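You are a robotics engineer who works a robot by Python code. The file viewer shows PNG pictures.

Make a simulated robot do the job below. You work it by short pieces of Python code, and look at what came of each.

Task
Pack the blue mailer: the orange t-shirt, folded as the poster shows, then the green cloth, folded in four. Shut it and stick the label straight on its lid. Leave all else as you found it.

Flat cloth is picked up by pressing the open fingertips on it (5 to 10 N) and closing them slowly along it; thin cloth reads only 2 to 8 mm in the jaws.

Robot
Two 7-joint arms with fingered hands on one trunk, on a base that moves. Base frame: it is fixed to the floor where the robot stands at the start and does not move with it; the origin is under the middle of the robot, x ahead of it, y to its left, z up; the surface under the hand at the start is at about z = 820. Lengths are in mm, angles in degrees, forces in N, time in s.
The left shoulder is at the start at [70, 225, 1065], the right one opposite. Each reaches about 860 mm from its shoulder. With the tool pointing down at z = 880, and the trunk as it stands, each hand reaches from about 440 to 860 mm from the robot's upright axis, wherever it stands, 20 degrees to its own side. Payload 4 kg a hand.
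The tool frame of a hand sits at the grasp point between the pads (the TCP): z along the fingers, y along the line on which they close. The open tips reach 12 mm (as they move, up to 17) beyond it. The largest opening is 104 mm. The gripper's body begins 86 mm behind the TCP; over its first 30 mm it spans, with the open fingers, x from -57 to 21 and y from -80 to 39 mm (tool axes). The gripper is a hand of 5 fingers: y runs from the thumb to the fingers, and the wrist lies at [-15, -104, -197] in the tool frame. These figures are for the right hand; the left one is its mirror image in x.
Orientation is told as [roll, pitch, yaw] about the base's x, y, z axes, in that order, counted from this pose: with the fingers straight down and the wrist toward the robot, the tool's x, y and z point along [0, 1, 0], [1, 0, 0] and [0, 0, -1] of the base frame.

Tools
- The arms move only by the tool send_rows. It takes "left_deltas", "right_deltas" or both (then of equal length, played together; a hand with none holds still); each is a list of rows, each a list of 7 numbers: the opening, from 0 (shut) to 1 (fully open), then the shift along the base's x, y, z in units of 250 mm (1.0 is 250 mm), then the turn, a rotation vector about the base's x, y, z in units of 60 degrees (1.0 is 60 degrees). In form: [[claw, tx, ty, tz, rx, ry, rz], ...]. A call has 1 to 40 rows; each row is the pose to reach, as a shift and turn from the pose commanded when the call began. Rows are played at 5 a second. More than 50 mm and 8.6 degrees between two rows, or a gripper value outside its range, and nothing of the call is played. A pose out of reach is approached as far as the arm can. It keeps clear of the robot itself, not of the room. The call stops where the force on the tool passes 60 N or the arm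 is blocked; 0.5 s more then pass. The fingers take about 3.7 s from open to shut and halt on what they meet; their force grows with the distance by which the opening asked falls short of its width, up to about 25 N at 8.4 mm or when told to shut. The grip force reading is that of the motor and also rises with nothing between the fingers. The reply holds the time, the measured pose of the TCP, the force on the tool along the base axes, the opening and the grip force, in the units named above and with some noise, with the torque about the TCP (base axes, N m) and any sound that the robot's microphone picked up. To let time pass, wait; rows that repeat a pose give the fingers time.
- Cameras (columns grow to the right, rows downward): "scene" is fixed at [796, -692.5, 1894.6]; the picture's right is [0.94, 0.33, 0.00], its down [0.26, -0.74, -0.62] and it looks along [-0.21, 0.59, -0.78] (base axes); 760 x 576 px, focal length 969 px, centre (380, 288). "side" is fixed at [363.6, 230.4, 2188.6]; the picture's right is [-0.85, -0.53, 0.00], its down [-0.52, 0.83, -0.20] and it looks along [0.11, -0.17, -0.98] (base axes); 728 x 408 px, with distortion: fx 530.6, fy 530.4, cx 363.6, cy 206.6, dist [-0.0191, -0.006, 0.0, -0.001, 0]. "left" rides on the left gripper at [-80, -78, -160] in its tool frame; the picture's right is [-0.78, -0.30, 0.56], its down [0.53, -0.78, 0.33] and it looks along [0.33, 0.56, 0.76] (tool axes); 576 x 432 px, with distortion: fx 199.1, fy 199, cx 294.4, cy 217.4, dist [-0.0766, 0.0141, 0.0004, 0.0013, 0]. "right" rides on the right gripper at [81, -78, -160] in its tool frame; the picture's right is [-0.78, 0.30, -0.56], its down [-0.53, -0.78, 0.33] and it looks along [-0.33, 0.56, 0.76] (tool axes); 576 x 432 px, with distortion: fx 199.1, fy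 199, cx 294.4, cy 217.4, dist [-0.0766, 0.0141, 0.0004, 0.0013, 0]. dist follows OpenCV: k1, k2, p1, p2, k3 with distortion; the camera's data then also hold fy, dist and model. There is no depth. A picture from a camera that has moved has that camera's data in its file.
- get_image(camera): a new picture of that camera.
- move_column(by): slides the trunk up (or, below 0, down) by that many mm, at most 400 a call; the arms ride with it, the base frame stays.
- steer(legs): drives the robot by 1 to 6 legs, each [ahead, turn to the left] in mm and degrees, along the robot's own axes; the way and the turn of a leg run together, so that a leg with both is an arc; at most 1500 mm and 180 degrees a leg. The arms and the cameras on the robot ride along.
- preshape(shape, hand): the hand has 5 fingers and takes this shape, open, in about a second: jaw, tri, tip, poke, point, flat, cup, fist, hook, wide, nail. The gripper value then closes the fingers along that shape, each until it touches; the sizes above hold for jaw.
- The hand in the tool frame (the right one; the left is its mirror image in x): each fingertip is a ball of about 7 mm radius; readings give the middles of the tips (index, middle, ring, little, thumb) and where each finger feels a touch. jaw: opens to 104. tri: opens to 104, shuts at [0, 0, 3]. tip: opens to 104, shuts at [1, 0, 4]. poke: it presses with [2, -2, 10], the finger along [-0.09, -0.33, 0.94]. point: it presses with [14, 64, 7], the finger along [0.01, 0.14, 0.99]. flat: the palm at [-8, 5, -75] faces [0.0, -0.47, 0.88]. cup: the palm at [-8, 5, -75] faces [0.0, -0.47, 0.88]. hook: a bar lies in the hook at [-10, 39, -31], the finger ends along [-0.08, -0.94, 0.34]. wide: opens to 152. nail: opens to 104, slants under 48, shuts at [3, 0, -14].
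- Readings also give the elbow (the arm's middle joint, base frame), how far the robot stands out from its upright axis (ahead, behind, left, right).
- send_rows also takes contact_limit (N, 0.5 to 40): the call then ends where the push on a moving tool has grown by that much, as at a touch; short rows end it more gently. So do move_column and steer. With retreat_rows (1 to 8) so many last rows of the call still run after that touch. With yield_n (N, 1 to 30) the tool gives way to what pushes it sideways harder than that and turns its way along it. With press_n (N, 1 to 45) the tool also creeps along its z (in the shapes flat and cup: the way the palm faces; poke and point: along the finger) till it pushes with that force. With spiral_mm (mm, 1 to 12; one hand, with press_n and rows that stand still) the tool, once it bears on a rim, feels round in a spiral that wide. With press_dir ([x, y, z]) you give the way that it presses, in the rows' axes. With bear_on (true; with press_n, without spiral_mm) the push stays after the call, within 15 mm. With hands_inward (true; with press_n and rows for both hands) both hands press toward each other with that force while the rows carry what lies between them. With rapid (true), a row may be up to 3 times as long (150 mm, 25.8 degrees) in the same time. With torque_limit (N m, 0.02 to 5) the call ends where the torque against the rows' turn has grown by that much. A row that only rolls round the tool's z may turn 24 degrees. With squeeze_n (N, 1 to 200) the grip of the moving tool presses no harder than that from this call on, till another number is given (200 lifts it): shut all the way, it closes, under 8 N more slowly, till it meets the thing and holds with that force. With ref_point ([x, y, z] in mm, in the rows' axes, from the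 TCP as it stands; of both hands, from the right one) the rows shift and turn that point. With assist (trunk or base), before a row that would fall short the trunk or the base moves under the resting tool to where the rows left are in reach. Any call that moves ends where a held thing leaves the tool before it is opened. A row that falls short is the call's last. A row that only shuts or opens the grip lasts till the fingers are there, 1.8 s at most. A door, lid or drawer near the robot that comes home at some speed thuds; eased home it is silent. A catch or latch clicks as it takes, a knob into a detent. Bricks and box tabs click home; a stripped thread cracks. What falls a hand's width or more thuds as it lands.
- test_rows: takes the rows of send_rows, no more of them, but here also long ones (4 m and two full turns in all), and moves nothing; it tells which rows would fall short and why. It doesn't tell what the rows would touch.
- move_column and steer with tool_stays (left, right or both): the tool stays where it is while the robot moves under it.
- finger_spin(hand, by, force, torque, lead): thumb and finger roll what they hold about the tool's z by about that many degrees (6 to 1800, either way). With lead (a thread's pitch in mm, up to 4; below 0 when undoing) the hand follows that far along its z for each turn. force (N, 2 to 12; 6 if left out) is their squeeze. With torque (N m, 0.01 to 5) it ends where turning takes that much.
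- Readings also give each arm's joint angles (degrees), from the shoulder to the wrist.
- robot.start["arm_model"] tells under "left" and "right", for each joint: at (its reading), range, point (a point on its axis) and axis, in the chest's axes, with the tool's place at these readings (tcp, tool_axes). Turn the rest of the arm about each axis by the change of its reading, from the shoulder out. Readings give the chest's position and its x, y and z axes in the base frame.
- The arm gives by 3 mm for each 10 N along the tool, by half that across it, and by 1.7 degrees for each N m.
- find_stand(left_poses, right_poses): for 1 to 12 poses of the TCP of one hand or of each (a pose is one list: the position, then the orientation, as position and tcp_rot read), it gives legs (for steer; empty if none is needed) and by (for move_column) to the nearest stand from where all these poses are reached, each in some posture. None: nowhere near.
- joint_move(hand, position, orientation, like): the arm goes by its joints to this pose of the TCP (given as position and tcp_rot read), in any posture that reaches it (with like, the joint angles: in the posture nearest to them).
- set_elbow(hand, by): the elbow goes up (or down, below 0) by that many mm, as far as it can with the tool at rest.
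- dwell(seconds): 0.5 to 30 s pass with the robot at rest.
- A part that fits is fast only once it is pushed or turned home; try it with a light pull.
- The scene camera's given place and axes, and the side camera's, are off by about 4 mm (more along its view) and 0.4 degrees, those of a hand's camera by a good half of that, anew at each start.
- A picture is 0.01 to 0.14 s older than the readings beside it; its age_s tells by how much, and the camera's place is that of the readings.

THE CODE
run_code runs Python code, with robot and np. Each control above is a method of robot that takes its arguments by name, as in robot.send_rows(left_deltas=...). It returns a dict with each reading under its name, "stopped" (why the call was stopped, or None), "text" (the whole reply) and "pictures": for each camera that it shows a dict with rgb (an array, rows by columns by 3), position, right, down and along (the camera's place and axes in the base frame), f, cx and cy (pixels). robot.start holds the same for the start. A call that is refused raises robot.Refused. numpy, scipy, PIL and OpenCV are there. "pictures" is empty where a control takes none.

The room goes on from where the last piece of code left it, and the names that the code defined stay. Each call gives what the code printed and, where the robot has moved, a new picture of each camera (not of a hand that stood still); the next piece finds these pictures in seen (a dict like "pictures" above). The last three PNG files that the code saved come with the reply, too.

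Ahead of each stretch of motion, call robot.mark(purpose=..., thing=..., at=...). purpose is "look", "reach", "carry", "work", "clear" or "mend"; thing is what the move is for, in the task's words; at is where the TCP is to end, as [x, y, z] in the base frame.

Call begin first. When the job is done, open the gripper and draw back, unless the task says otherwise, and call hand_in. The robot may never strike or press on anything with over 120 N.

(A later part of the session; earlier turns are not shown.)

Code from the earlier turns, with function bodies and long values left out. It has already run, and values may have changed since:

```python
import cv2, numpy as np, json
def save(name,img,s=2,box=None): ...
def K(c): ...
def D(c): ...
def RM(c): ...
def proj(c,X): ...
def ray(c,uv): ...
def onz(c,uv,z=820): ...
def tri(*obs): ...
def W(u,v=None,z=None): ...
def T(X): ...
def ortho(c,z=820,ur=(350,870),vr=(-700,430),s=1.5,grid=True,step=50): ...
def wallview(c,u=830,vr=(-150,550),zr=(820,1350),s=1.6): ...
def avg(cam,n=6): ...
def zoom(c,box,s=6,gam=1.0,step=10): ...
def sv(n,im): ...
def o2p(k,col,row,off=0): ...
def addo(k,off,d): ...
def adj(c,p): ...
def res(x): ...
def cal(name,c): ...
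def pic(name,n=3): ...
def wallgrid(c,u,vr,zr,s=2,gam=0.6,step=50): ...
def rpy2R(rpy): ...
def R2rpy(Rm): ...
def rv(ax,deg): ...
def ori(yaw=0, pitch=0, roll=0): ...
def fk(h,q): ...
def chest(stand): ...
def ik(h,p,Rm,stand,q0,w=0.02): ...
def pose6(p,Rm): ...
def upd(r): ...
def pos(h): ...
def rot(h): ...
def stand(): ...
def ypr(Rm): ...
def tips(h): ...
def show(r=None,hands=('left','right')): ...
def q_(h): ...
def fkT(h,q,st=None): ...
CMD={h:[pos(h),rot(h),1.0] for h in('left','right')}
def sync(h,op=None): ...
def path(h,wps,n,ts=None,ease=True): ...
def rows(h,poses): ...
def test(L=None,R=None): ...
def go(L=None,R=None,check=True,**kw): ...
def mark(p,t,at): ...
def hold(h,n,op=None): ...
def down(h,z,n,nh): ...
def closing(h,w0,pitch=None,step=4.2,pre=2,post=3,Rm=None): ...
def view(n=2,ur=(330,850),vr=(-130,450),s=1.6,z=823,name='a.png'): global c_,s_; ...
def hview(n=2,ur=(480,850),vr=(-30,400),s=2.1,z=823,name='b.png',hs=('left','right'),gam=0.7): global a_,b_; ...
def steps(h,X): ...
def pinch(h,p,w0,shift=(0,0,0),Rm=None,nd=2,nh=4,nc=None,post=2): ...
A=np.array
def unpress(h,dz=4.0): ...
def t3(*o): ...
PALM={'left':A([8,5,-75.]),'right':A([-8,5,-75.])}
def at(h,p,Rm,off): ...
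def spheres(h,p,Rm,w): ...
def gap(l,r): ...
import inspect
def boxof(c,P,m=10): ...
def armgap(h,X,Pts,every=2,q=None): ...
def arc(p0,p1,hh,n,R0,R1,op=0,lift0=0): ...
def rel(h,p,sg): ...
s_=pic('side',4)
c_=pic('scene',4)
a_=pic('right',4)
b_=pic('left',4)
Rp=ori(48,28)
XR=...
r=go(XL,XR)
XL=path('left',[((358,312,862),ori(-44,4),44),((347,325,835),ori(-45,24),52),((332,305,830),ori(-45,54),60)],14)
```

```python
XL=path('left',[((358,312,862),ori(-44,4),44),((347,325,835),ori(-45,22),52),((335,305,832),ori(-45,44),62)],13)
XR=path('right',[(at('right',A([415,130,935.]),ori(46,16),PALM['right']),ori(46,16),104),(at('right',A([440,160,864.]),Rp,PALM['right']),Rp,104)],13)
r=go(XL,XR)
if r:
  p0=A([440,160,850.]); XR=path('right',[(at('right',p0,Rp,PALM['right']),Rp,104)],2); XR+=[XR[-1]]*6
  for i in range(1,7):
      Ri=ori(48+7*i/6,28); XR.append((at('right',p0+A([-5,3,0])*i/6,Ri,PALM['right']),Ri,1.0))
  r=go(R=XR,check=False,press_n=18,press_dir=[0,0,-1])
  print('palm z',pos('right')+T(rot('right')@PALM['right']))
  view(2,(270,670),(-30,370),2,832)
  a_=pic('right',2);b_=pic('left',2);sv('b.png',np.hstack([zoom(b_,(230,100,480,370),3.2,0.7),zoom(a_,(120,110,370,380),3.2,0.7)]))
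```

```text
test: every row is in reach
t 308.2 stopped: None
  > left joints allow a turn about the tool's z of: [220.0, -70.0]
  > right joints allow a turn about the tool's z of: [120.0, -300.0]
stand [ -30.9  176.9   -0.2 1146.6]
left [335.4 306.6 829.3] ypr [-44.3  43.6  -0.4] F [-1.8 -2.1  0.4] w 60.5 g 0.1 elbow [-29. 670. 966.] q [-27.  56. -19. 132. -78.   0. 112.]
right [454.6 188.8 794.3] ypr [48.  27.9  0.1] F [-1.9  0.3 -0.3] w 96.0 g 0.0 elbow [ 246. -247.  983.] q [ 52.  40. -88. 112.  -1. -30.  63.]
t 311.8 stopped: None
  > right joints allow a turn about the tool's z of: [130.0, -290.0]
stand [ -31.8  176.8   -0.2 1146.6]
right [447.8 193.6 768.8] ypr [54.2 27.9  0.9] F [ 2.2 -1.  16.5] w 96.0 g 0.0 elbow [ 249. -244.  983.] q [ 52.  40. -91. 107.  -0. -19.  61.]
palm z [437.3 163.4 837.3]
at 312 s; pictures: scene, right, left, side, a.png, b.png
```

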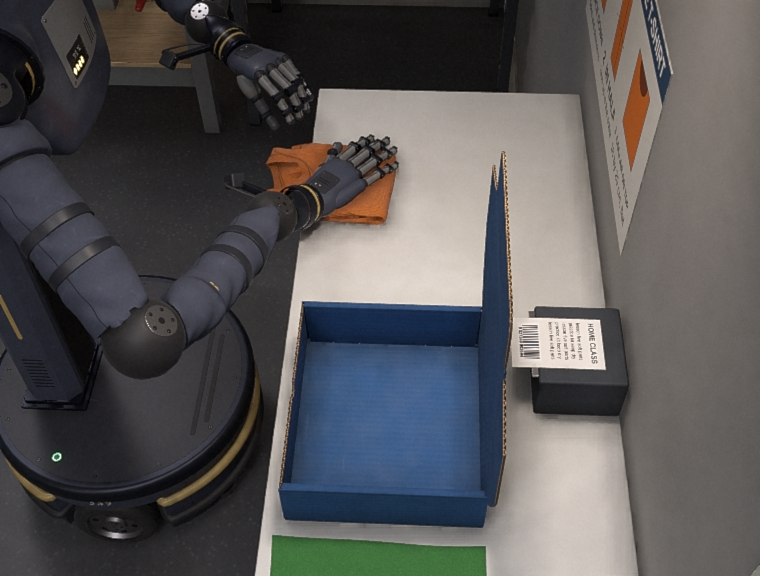

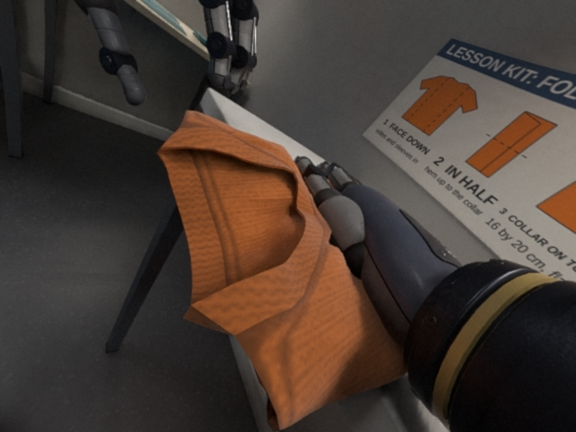

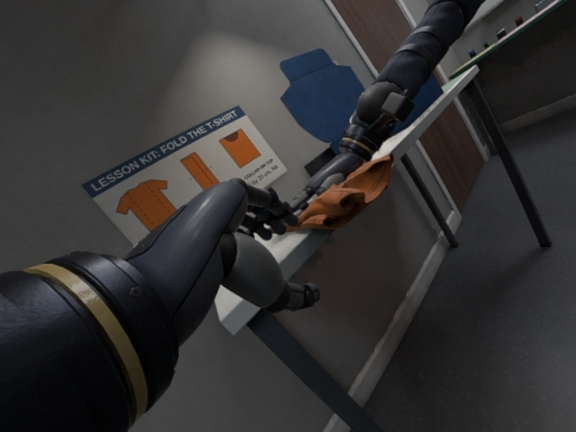

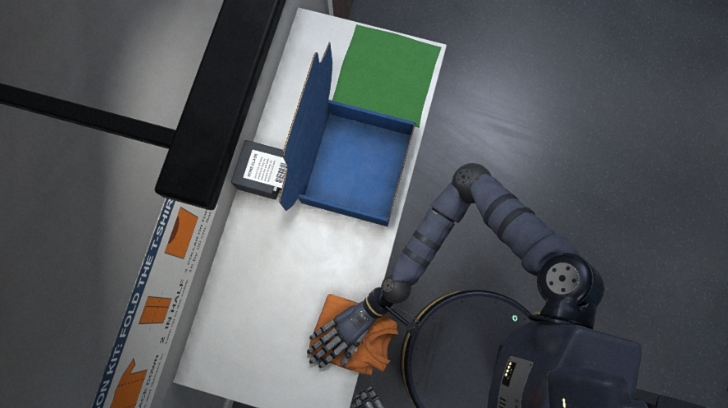

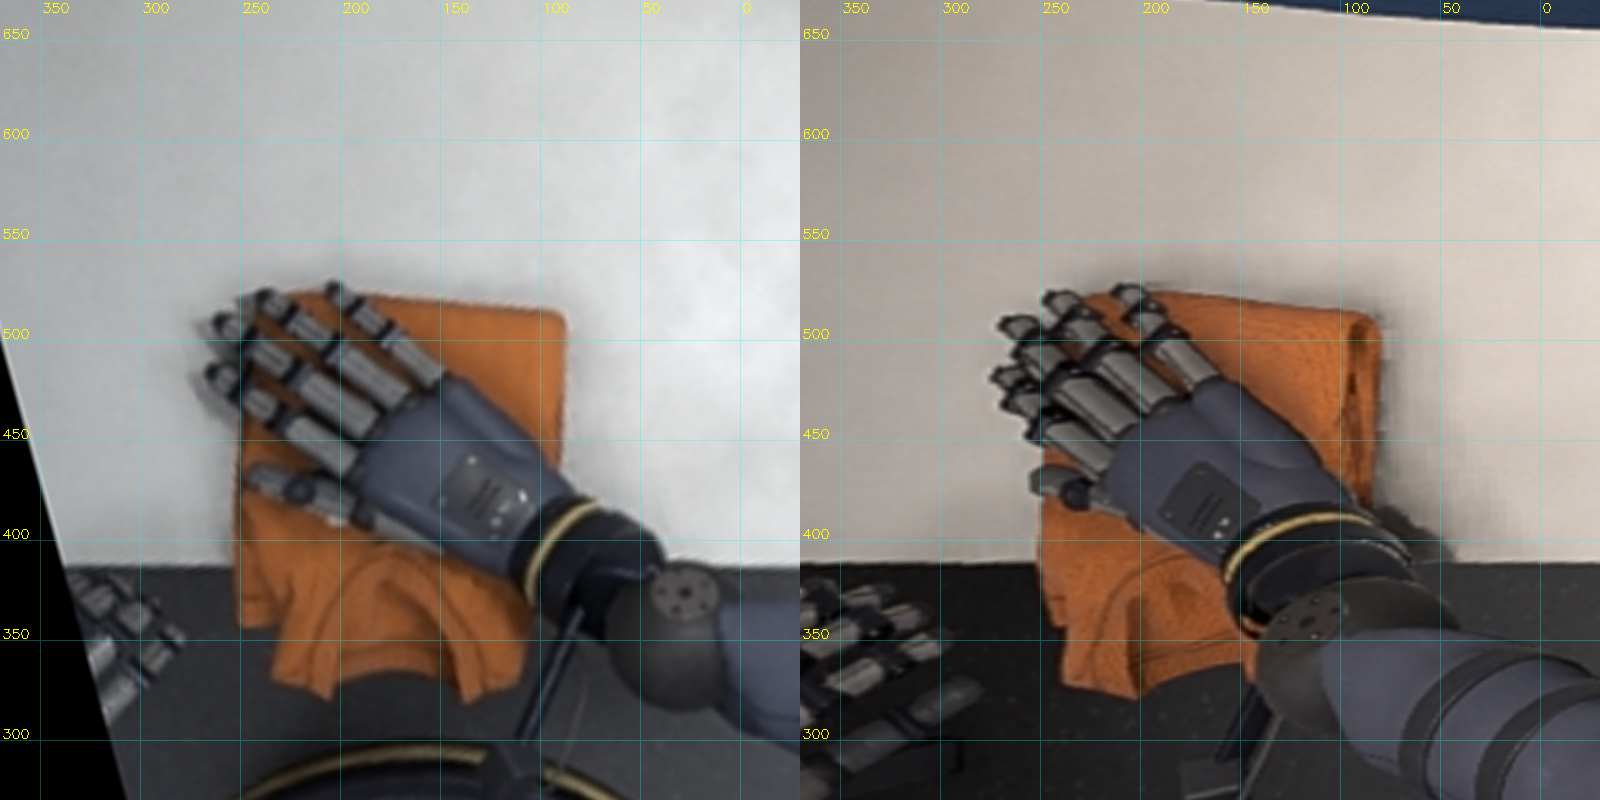

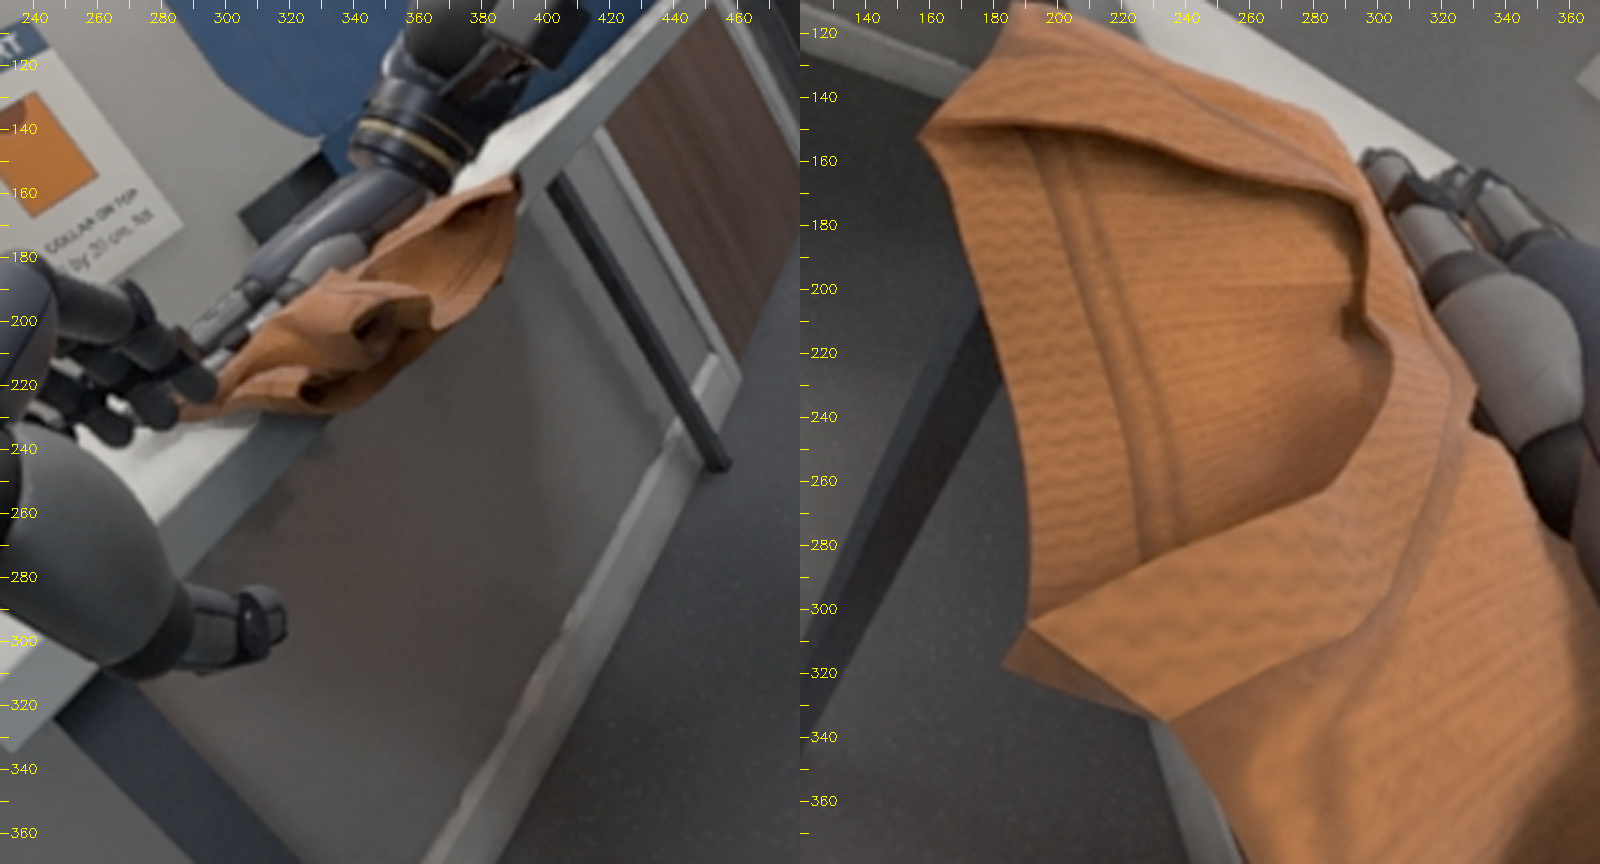

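```python
unpress('right'); CMD['right'][2]=1.0
mark('reach','orange t-shirt',(335,40,828))
p=CMD['right'][0]
XR=path('right',[(p+A([-4,-8,30]),ori(53,27),104),((395,95,850),ori(48,24),104),((352,35,862),ori(45,22),104)],11)
r=go(R=XR)
if r:
  r=robot.preshape(shape='jaw',hand='right'); sync('right',1.0)
  XR=path('right',[((336,38,824),ori(45,38),70)],7)
  r=go(R=XR)
  view(2,(270,670),(-30,370),2,832)
  a_=pic('right',3);b_=pic('left',3);sv('b.png',np.hstack([zoom(b_,(260,130,420,270),5,0.7),zoom(a_,(170,130,330,270),5,0.7)]))
```

```text
test: every row is in reach
t 315.2 stopped: None
  > right joints allow a turn about the tool's z of: [10.0, -10.0]
stand [ -30.4  177.    -0.2 1146.4]
right [350.   34.2 855. ] ypr [45.5 22.1 -0.7] F [ 0.1 -0.8 -1.4] w 96.0 g 0.0 elbow [ 115. -365. 1093.] q [ 56.  77. -93. 141.   6. -26.  60.]
test: every row is in reach
t 318.5 stopped: None
  > right joints allow a turn about the tool's z of: [60.0, -10.0]
stand [ -30.7  176.7   -0.2 1146.4]
right [336.5  37.5 823.5] ypr [45.3 38.2 -0.2] F [-1.9  2.2 -1.3] w 71.0 g 0.1 elbow [  74. -363. 1053.] q [ 17.  76. -70. 133. -72. -21. 119.]
at 319 s; pictures: scene, right, side, a.png, b.png
```

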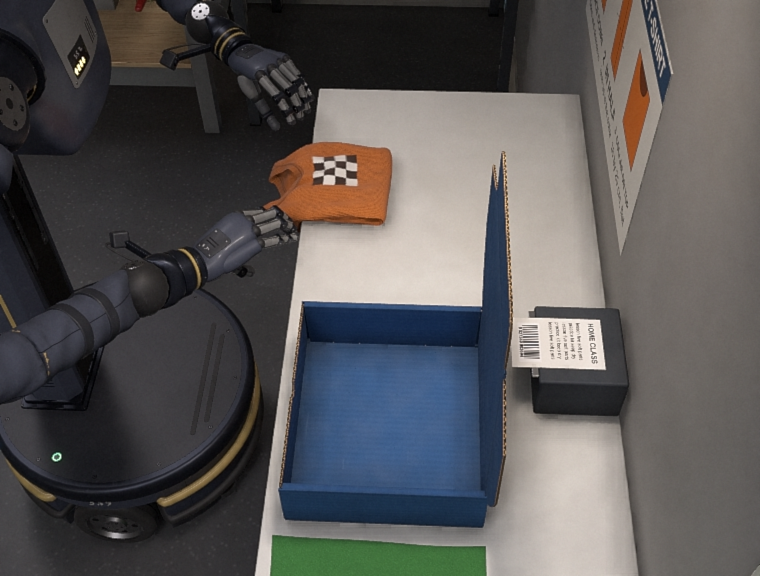

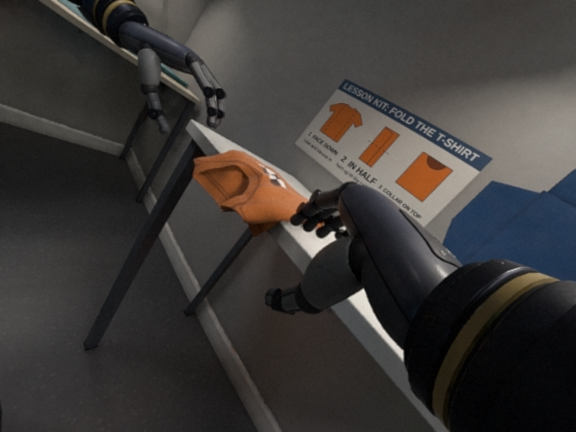

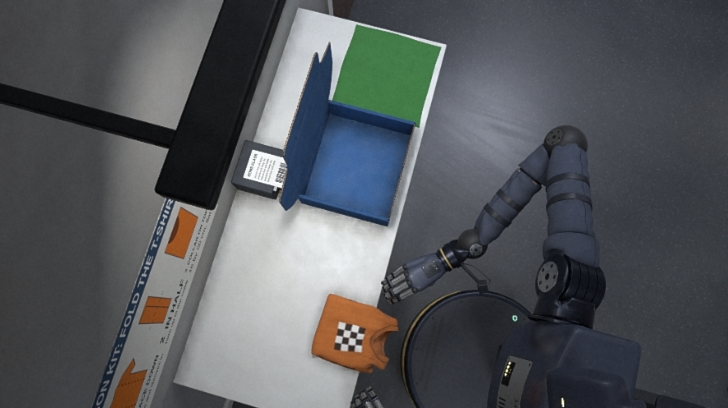

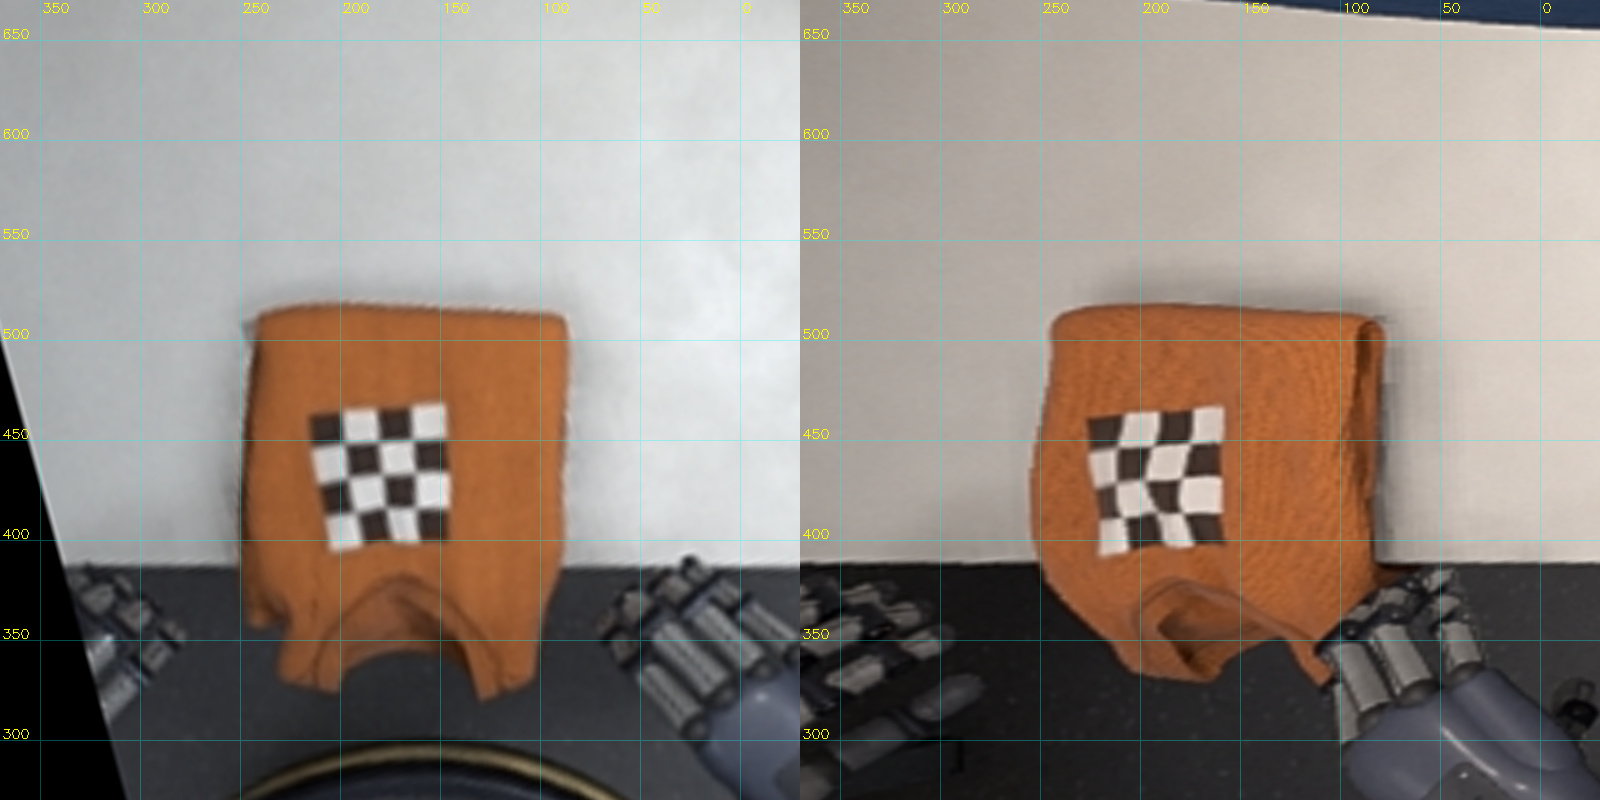

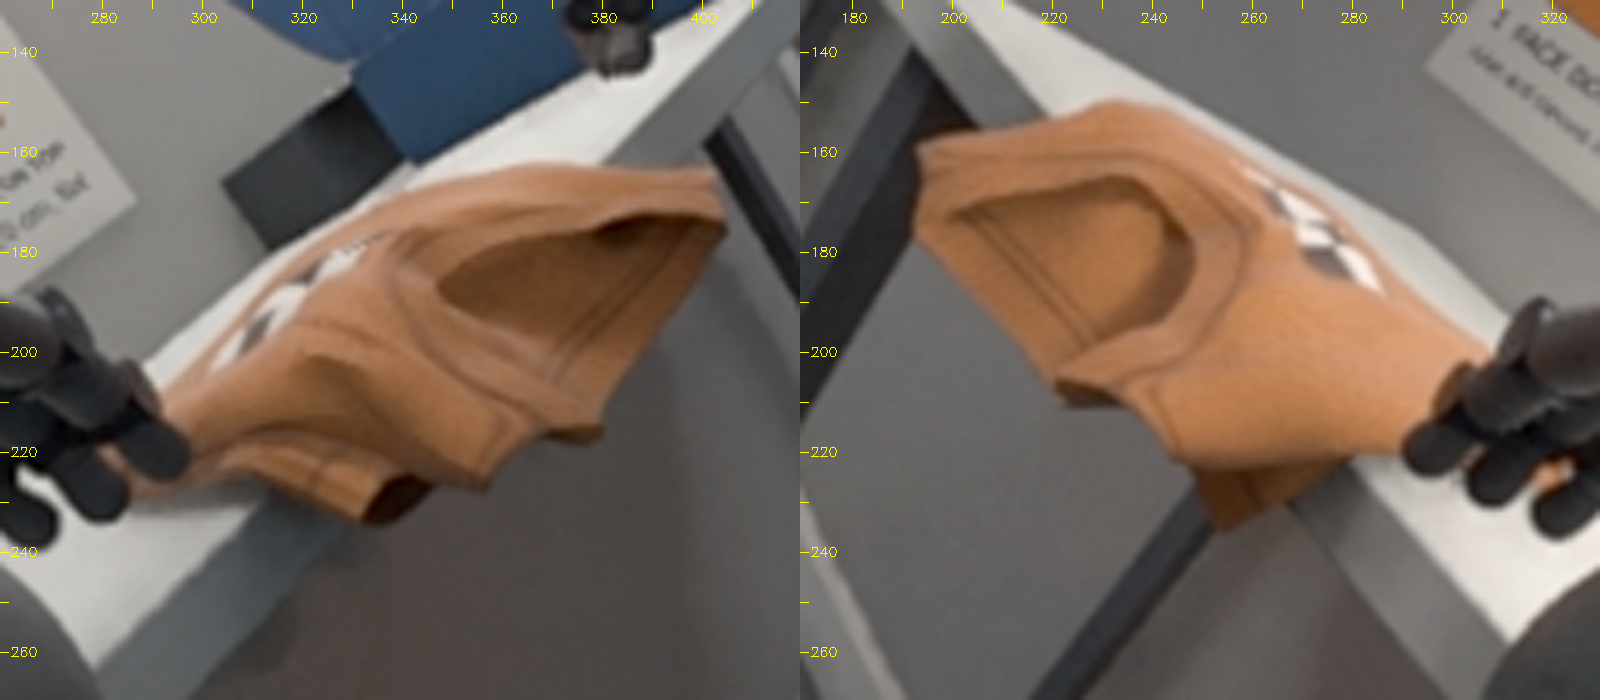

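```python
s_=pic('side',4);c_=pic('scene',4)
def sideuv(u,v,z=832): return proj(s_,W(A([[u,v,z]],float)))[0]
print('L hem');t3((b_,(333,233.5)),(s_,sideuv(357,245)))
print('L sh');t3((b_,(357,227)),(s_,sideuv(332,230)),(a_,(193,159)))
print('R sh');t3((a_,(245,221.5)),(s_,sideuv(330,104)),(b_,(402,164)))
print('R neck');t3((a_,(221,210)),(b_,(404.5,175)))
print('R hem ray');[print(z,T(onz(a_,(253,235),z))) for z in (785,795,800,805,810)]
print('R hem on table edge'); [print(z,T(onz(a_,(267,229),z))) for z in (810,815,820)]
print('L hump');t3((b_,(322,192)),(a_,(233,149.5)))
sv('a.png',zoom(c_,(255,135,410,240),6,0.6))
```

```text
L hem
[355.9 247.2 807.7] [0.1, 0.1]
L sh
[329.6 233.  803.5] [0.5, 0.9, 0.9]
R sh
[330.3 101.6 810.2] [2.8, 2.8, 1.5]
R neck
[319.7 125.8 801.9] [1.6, 1.6]
R hem ray
785 [[369.1 103.6 785. ]]
795 [[351.6  92.9 795. ]]
800 [[342.8  87.6 800. ]]
805 [[334.1  82.3 805. ]]
810 [[325.3  77.  810. ]]
R hem on table edge
810 [[360.2  88.1 810. ]]
815 [[349.5  82.2 815. ]]
820 [[338.8  76.2 820. ]]
L hump
[365.  217.7 849.1] [3.2, 3.2]
at 319 s; pictures: a.png
```

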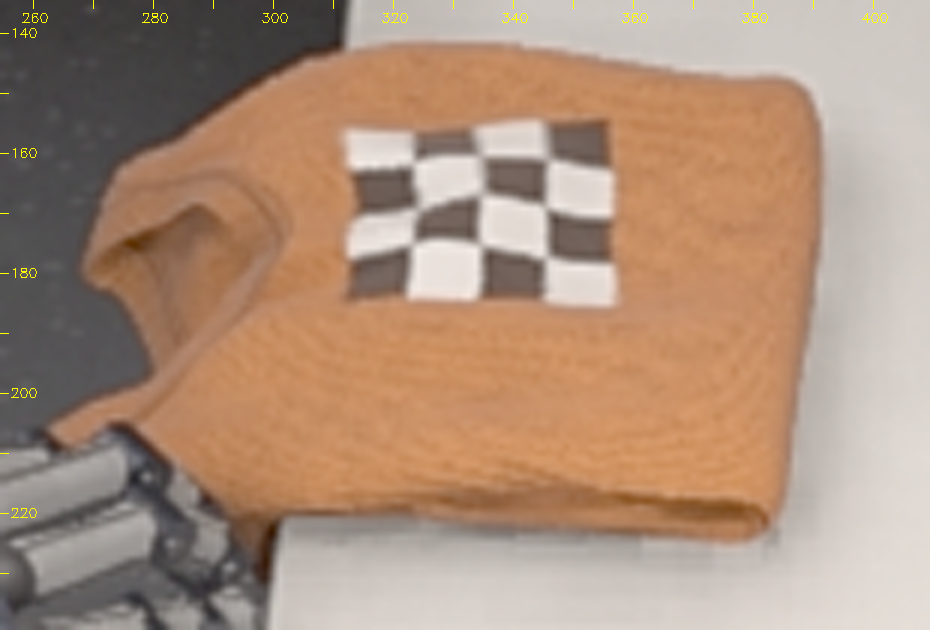

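```python
def onu(c,uv,u):
    P1=T(onz(c,uv,700))[0];P0=T(c['position']); return P0+(P1-P0)*(u-P0[0])/(P1[0]-P0[0])
print(onu(a_,(300,267),386),onu(a_,(296,255),386),onu(a_,(315,261),386), onu(b_,(300,255),386),onu(b_,(285,252),386))
def bythumb(p,Rm,w): return (A(p,float)-T(Rm@A([0,-(w/2+7),2.5])),Rm,w)
mark('reach','orange t-shirt',(378,217,836))
RL=ori(-42,44)
XL=path('left',[bythumb((360,272,795),RL,84),bythumb((374,228,796),RL,84)],8)
CMD0=CMD['left'];CMD['left']=list(XL[-1])
XL2=path('left',[bythumb((375,225,812),RL,56),bythumb((373,223,825),RL,22),bythumb((373,223,828),RL,0)],12,ts=[4,9,12],ease=False);XL2+=[XL2[-1]]*2
CMD['left']=CMD0
print(XL2[-1][0],steps('left',XL+XL2),min(gap((a[0],a[1],a[2]*104),(CMD['right'][0],CMD['right'][1],70))[0] for a in XL+XL2))
if test(XL+XL2,None):
  r=go(XL,check=False,contact_limit=8)
  print(tips('left'))
  a_=pic('right',2);b_=pic('left',2);sv('b.png',np.hstack([zoom(b_,(230,150,430,350),4,0.7),zoom(a_,(130,100,330,300),4,0.7)]))
```

```text
[386.   33.9 799.6] [386.   47.8 805.8] [386.   25.8 819.2] [386.  286.  807.7] [386.  298.5 824.2]
[375.5 220.8 834.7] (np.float64(18.6), np.float64(0.8)) 112.7
test: every row is in reach
t 323.8 stopped: None
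  > left joints allow a turn about the tool's z of: [290.0, -120.0]
stand [ -30.5  176.7   -0.2 1145.5]
left [399.  206.6 829.6] ypr [-41.5  43.4  -0.3] F [-0.8 -1.3  0.1] w 83.9 g 0.0 elbow [124. 640. 933.] q [ 19.  50. -65. 126. -38. -27.  78.]
[[423.9 177.3 860.5]
 [434.6 190.4 859.8]
 [443.7 202.6 862.9]
 [445.3 221.9 872.3]
 [373.  229.2 793.2]]
at 324 s; pictures: scene, left, side, b.png
```

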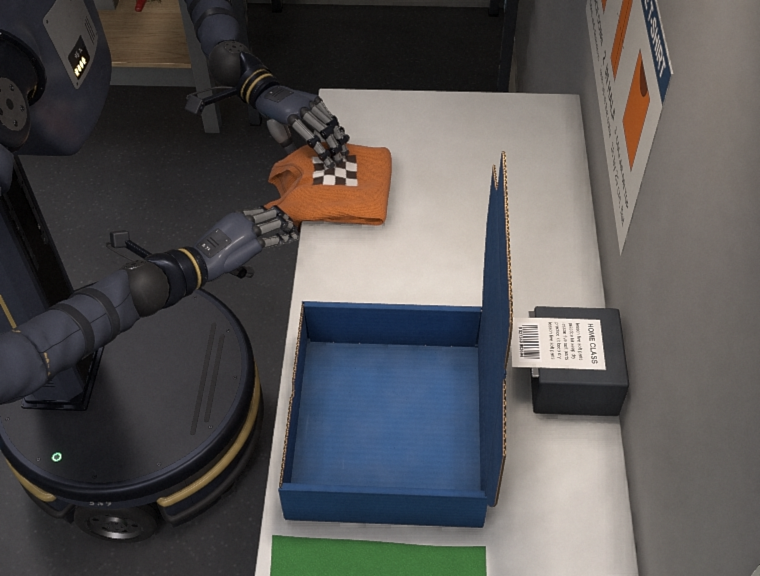

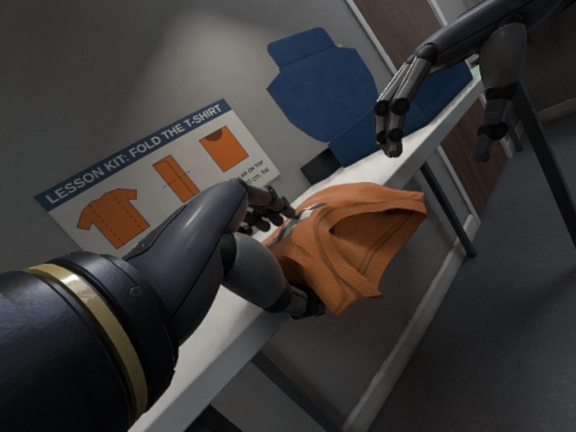

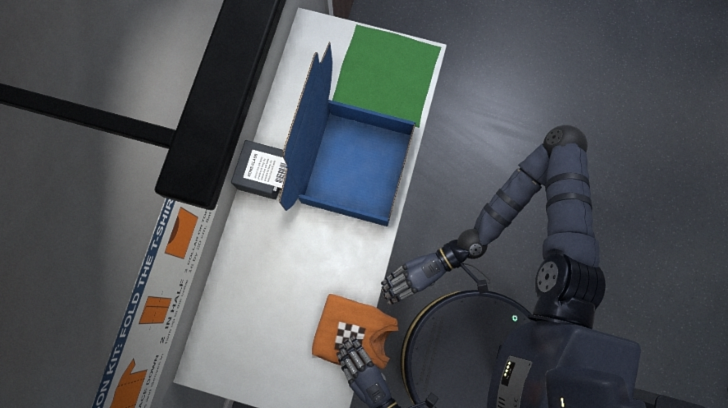

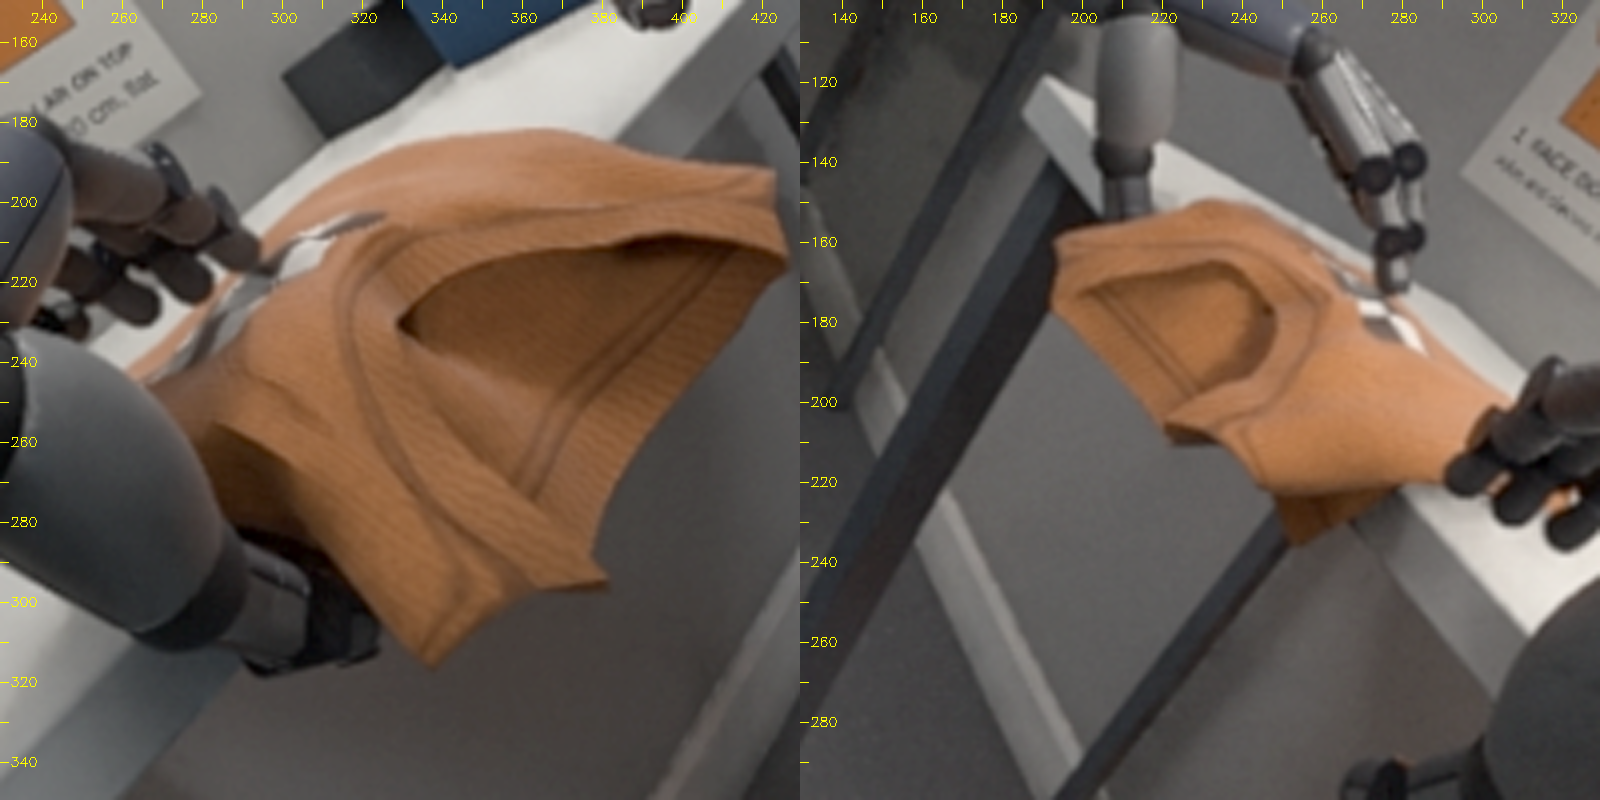

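```python
r=go(XL2,check=False)
print(tips('left'))
a_=pic('right',3);b_=pic('left',3);sv('b.png',np.hstack([zoom(b_,(230,150,430,350),4,0.7),zoom(a_,(130,100,330,300),4,0.7)]))
view(2,(270,670),(-30,370),2,832)
```

```text
t 327.1 stopped: None
  > left_mean force: [0.87, -1.37, 3.68]
  > right_mean force: [-2.96, 1.76, -1.87]
  > left joints allow a turn about the tool's z of: [280.0, -120.0]
stand [ -31.1  176.5   -0.2 1146.5]
left [375.7 221.9 834.8] ypr [-41.7  43.8  -0.1] F [ 0.3 -2.2  4.7] w 4.6 g 24.8 elbow [103. 656. 945.] q [ 15.  54. -63. 130. -43. -26.  81.]
[[381.1 212.1 839.2]
 [391.3 223.9 837.8]
 [398.1 239.2 838.7]
 [399.4 257.1 846.9]
 [372.  226.7 825.2]]
at 329 s; pictures: scene, left, side, b.png, a.png
```

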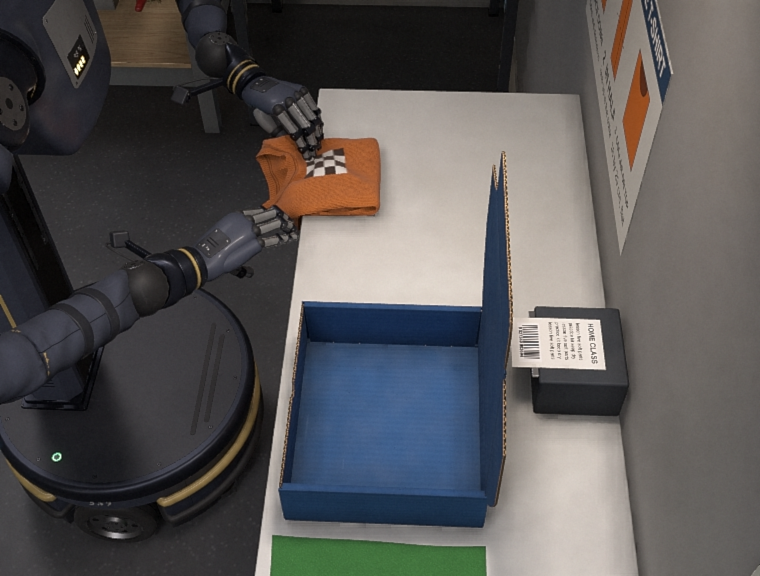

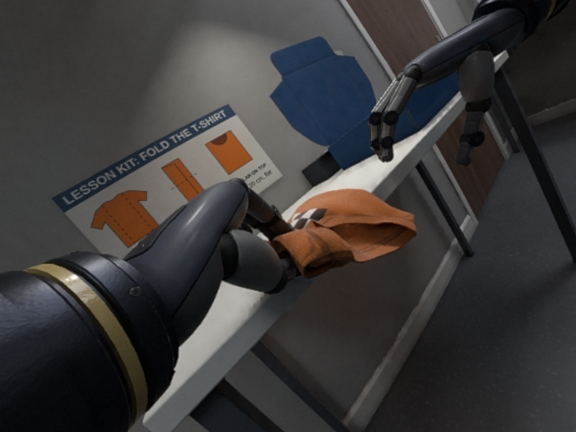

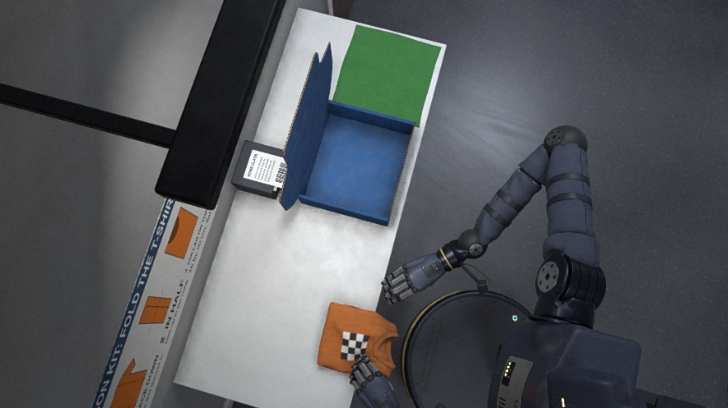

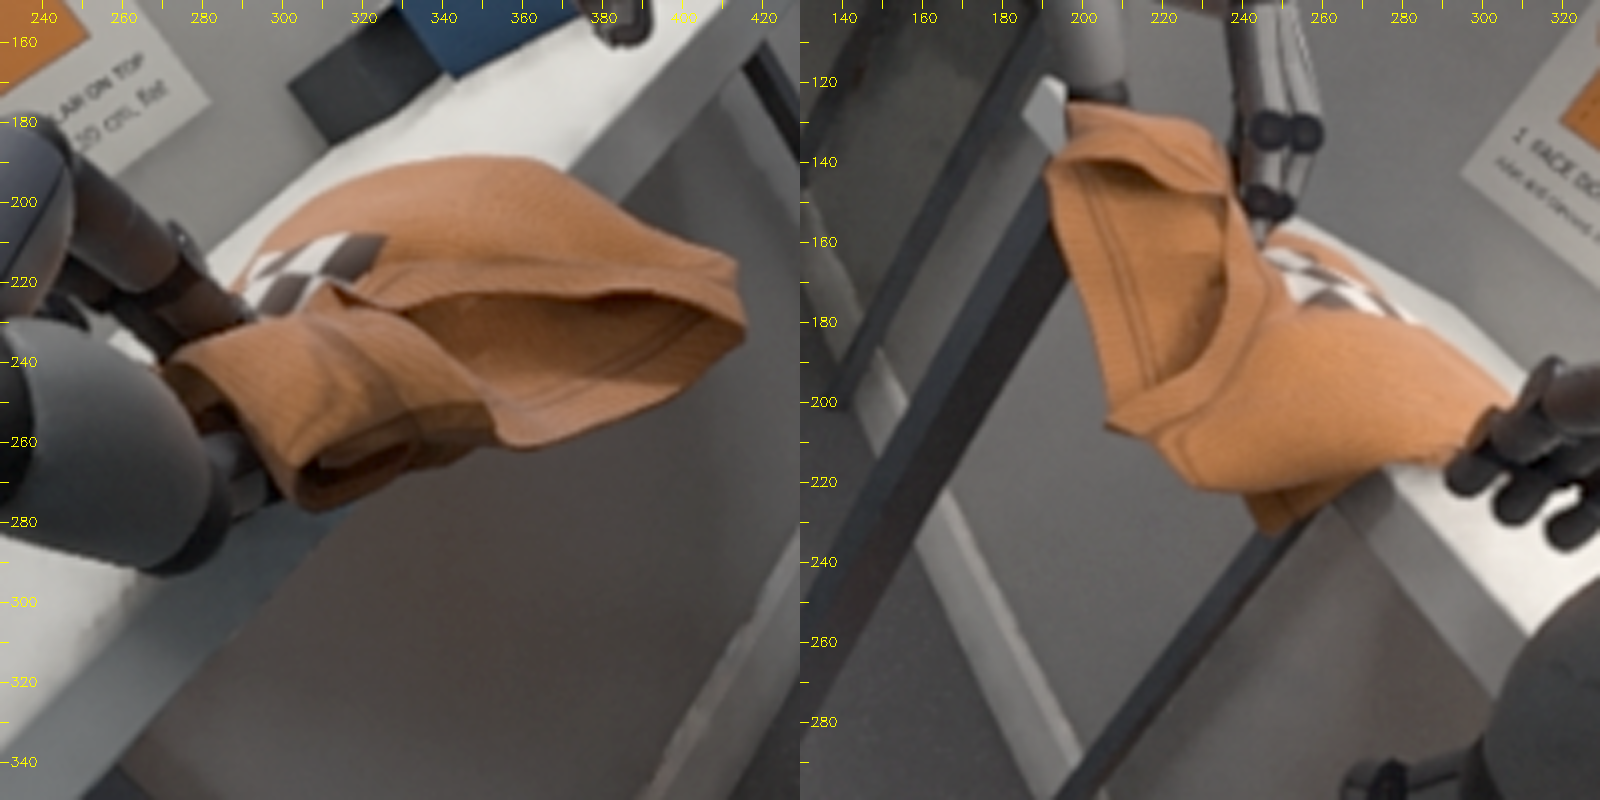

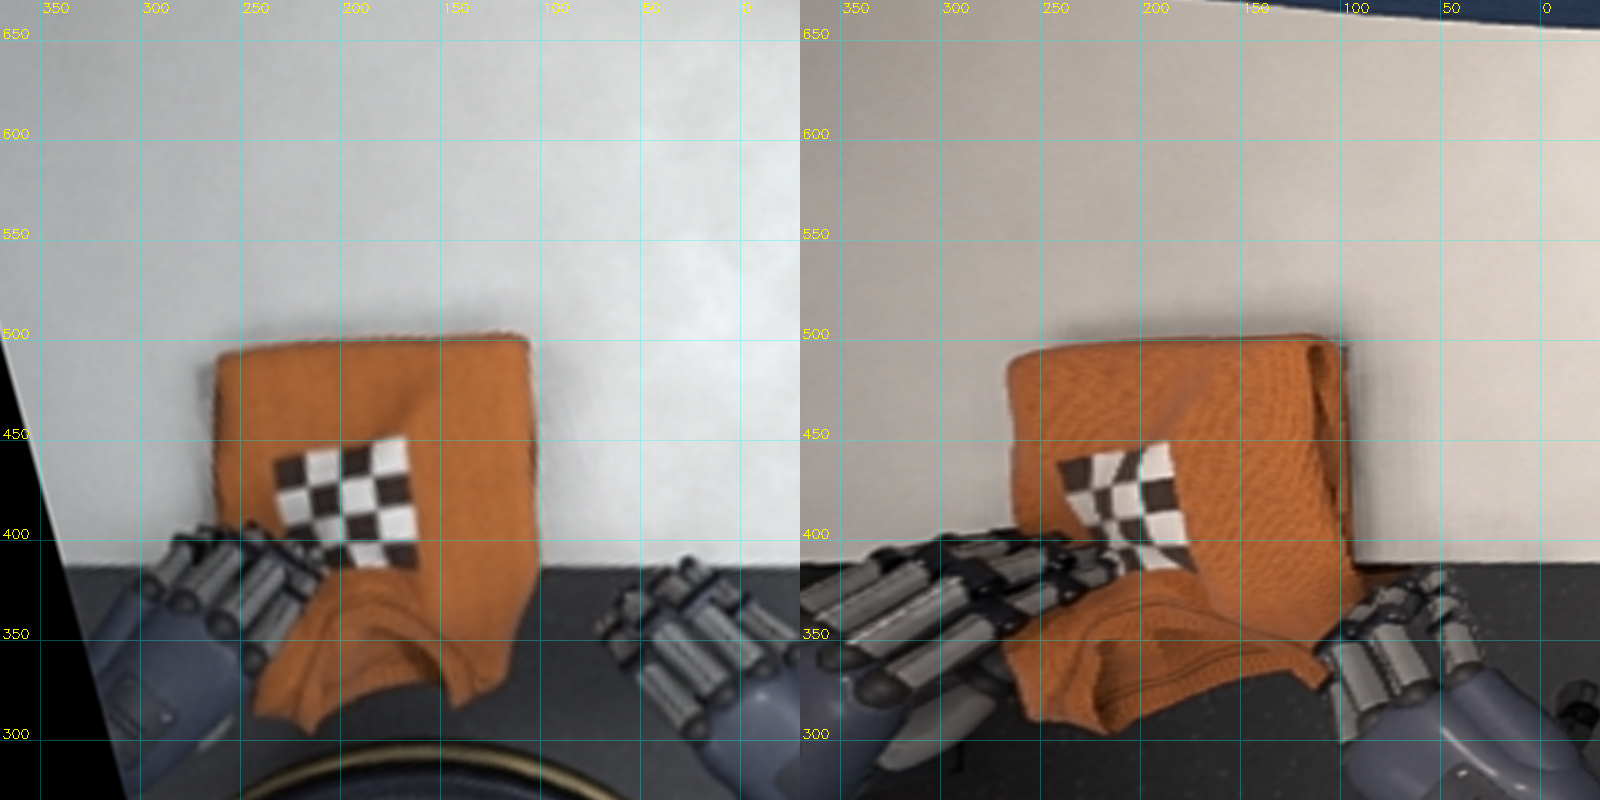

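```python
print('R hem ray');[print(z,T(onz(a_,(247,233),z))) for z in (770,775,780,785,790)]
mark('reach','orange t-shirt',(377,130,835))
RR=ori(42,44)
XR=path('right',[bythumb((372,72,780),RR,90),bythumb((384,126,781),RR,92)],9)
CMD0=CMD['right'];CMD['right']=list(XR[-1])
XR2=path('right',[bythumb((377,127,797),RR,90),bythumb((374,128,818),RR,74),bythumb((373,128,826),RR,30),bythumb((373,128,828),RR,0)],14,ts=[2.5,5.5,10.5,14],ease=False);XR2+=[XR2[-1]]*2
CMD['right']=CMD0
print(XR2[-1][0],steps('right',XR+XR2),min(gap((CMD['left'][0],CMD['left'][1],5),(a[0],a[1],a[2]*104))[0] for a in XR+XR2))
if test(None,XR+XR2):
  r=go(R=XR,check=False,contact_limit=8)
  print(tips('right'))
  a_=pic('right',2);b_=pic('left',2);sv('b.png',np.hstack([zoom(b_,(260,130,460,330),4,0.7),zoom(a_,(150,160,350,360),4,0.6)]))
```

```text
R hem ray
770 [[385.4 123.3 770. ]]
775 [[377.  117.9 775. ]]
780 [[368.6 112.4 780. ]]
785 [[360.3 107.  785. ]]
790 [[351.9 101.5 790. ]]
[375.5 130.2 834.7] (np.float64(19.2), np.float64(1.6)) 40.6
test: every row is in reach
t 334.7 stopped: None
  > right joints allow a turn about the tool's z of: [140.0, -280.0]
stand [ -31.   176.7   -0.2 1145.9]
right [411.  150.3 818.9] ypr [42.3 44.  -0.4] F [-1.6 -0.1 -3.4] w 91.9 g 0.0 elbow [ 162. -288.  955.] q [ 32.  50. -80. 122. -48. -31.  93.]
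[[436.5 182.  852.8]
 [448.7 169.3 852.1]
 [457.9 154.6 855.4]
 [458.2 136.2 867. ]
 [383.8 125.4 779.1]]
at 337 s; pictures: scene, right, side, b.png
```

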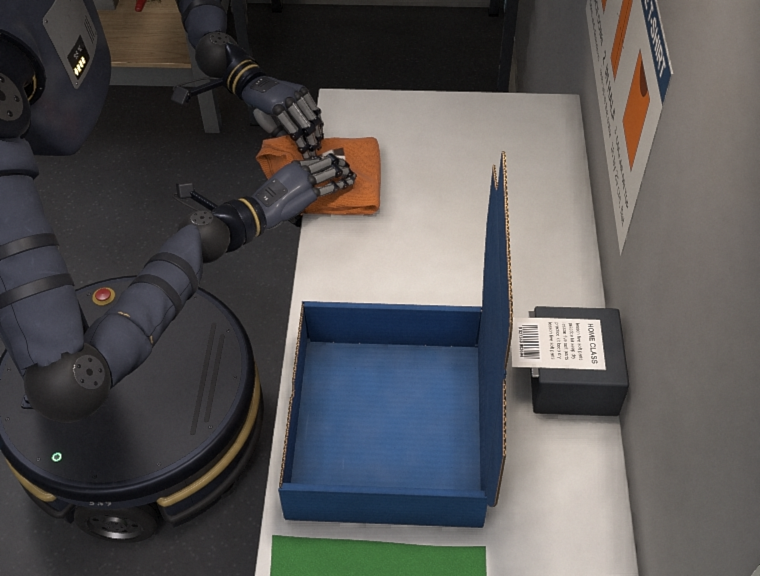

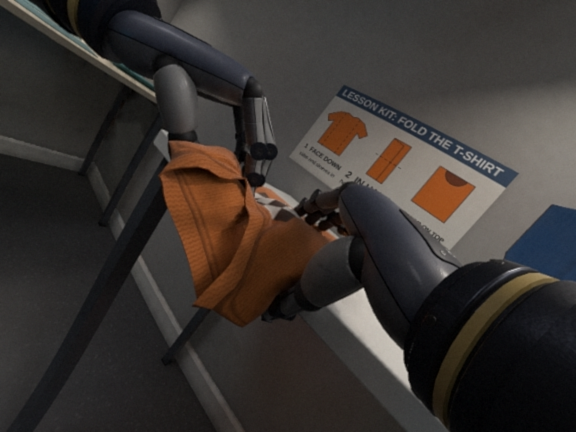

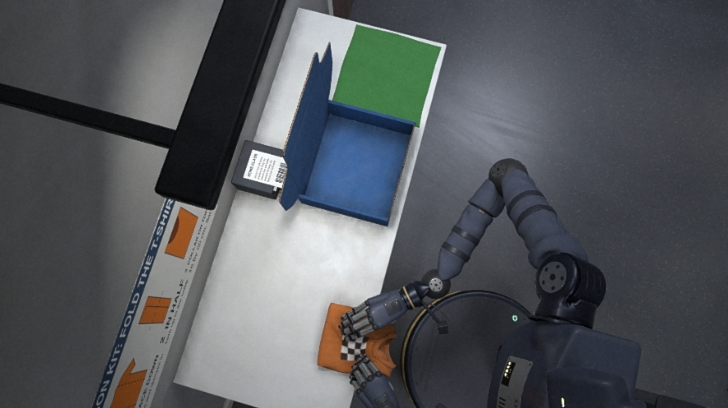

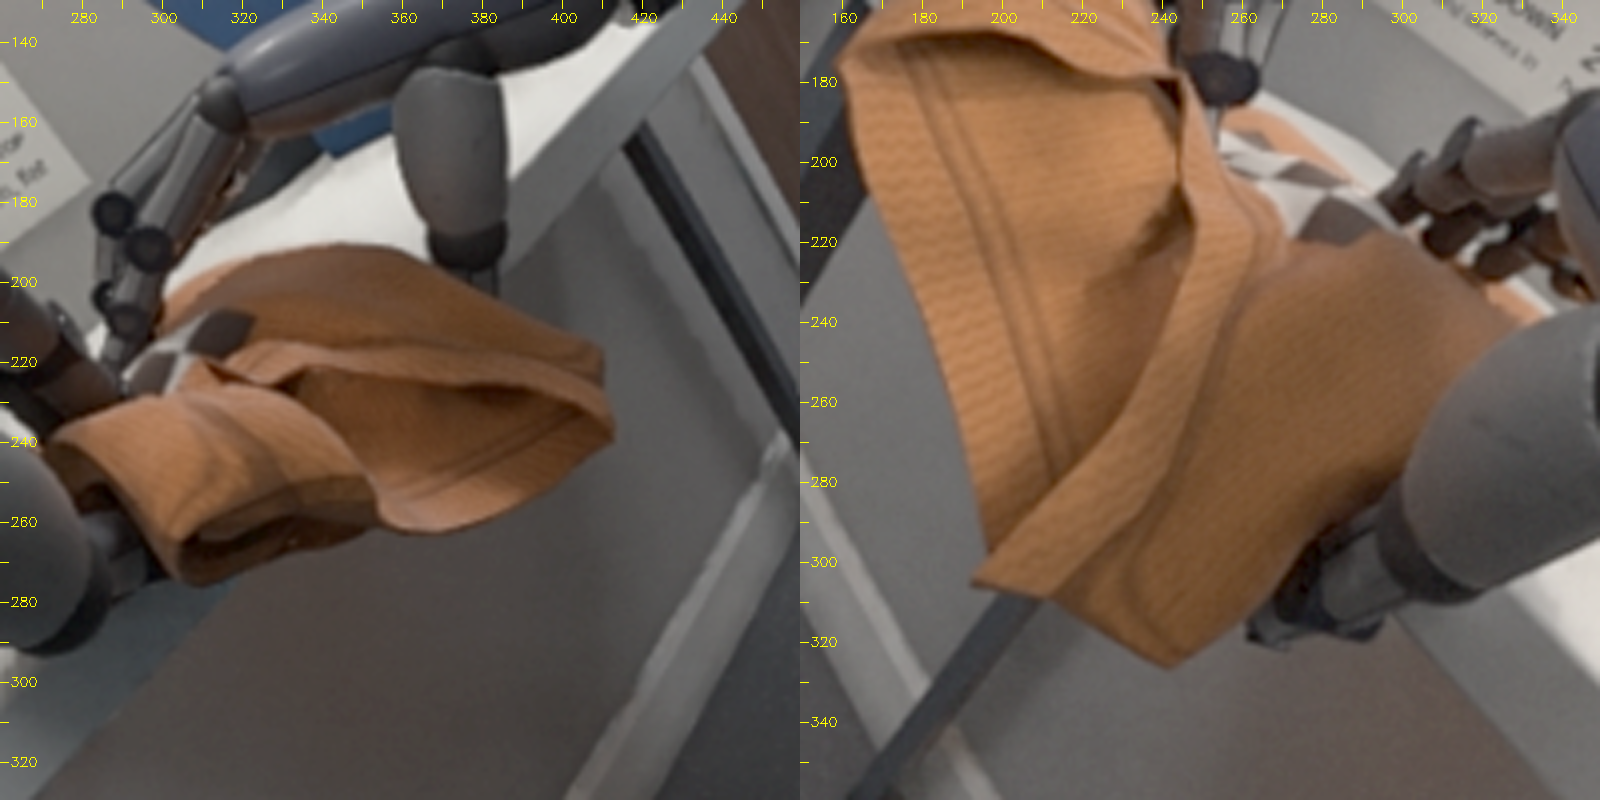

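```python
a_=pic('right',6);c_=pic('scene',4)
im=zoom(a_,(235,260,325,340),12,0.42)
for p in [tips('right')[4]]+[A([386,v,z]) for v in (80,100,120,140) for z in (800,820)]:
    uv=proj(a_,W(p[None]))[0]; cv2.circle(im,(int((uv[0]-235+.5)*12),int((uv[1]-260+.5)*12)),5,(0,255,0),-1)
sv('b.png',im); sv('a.png',zoom(c_,(265,180,335,245),12,0.5))
```

```text
at 340 s; pictures: b.png, a.png
```

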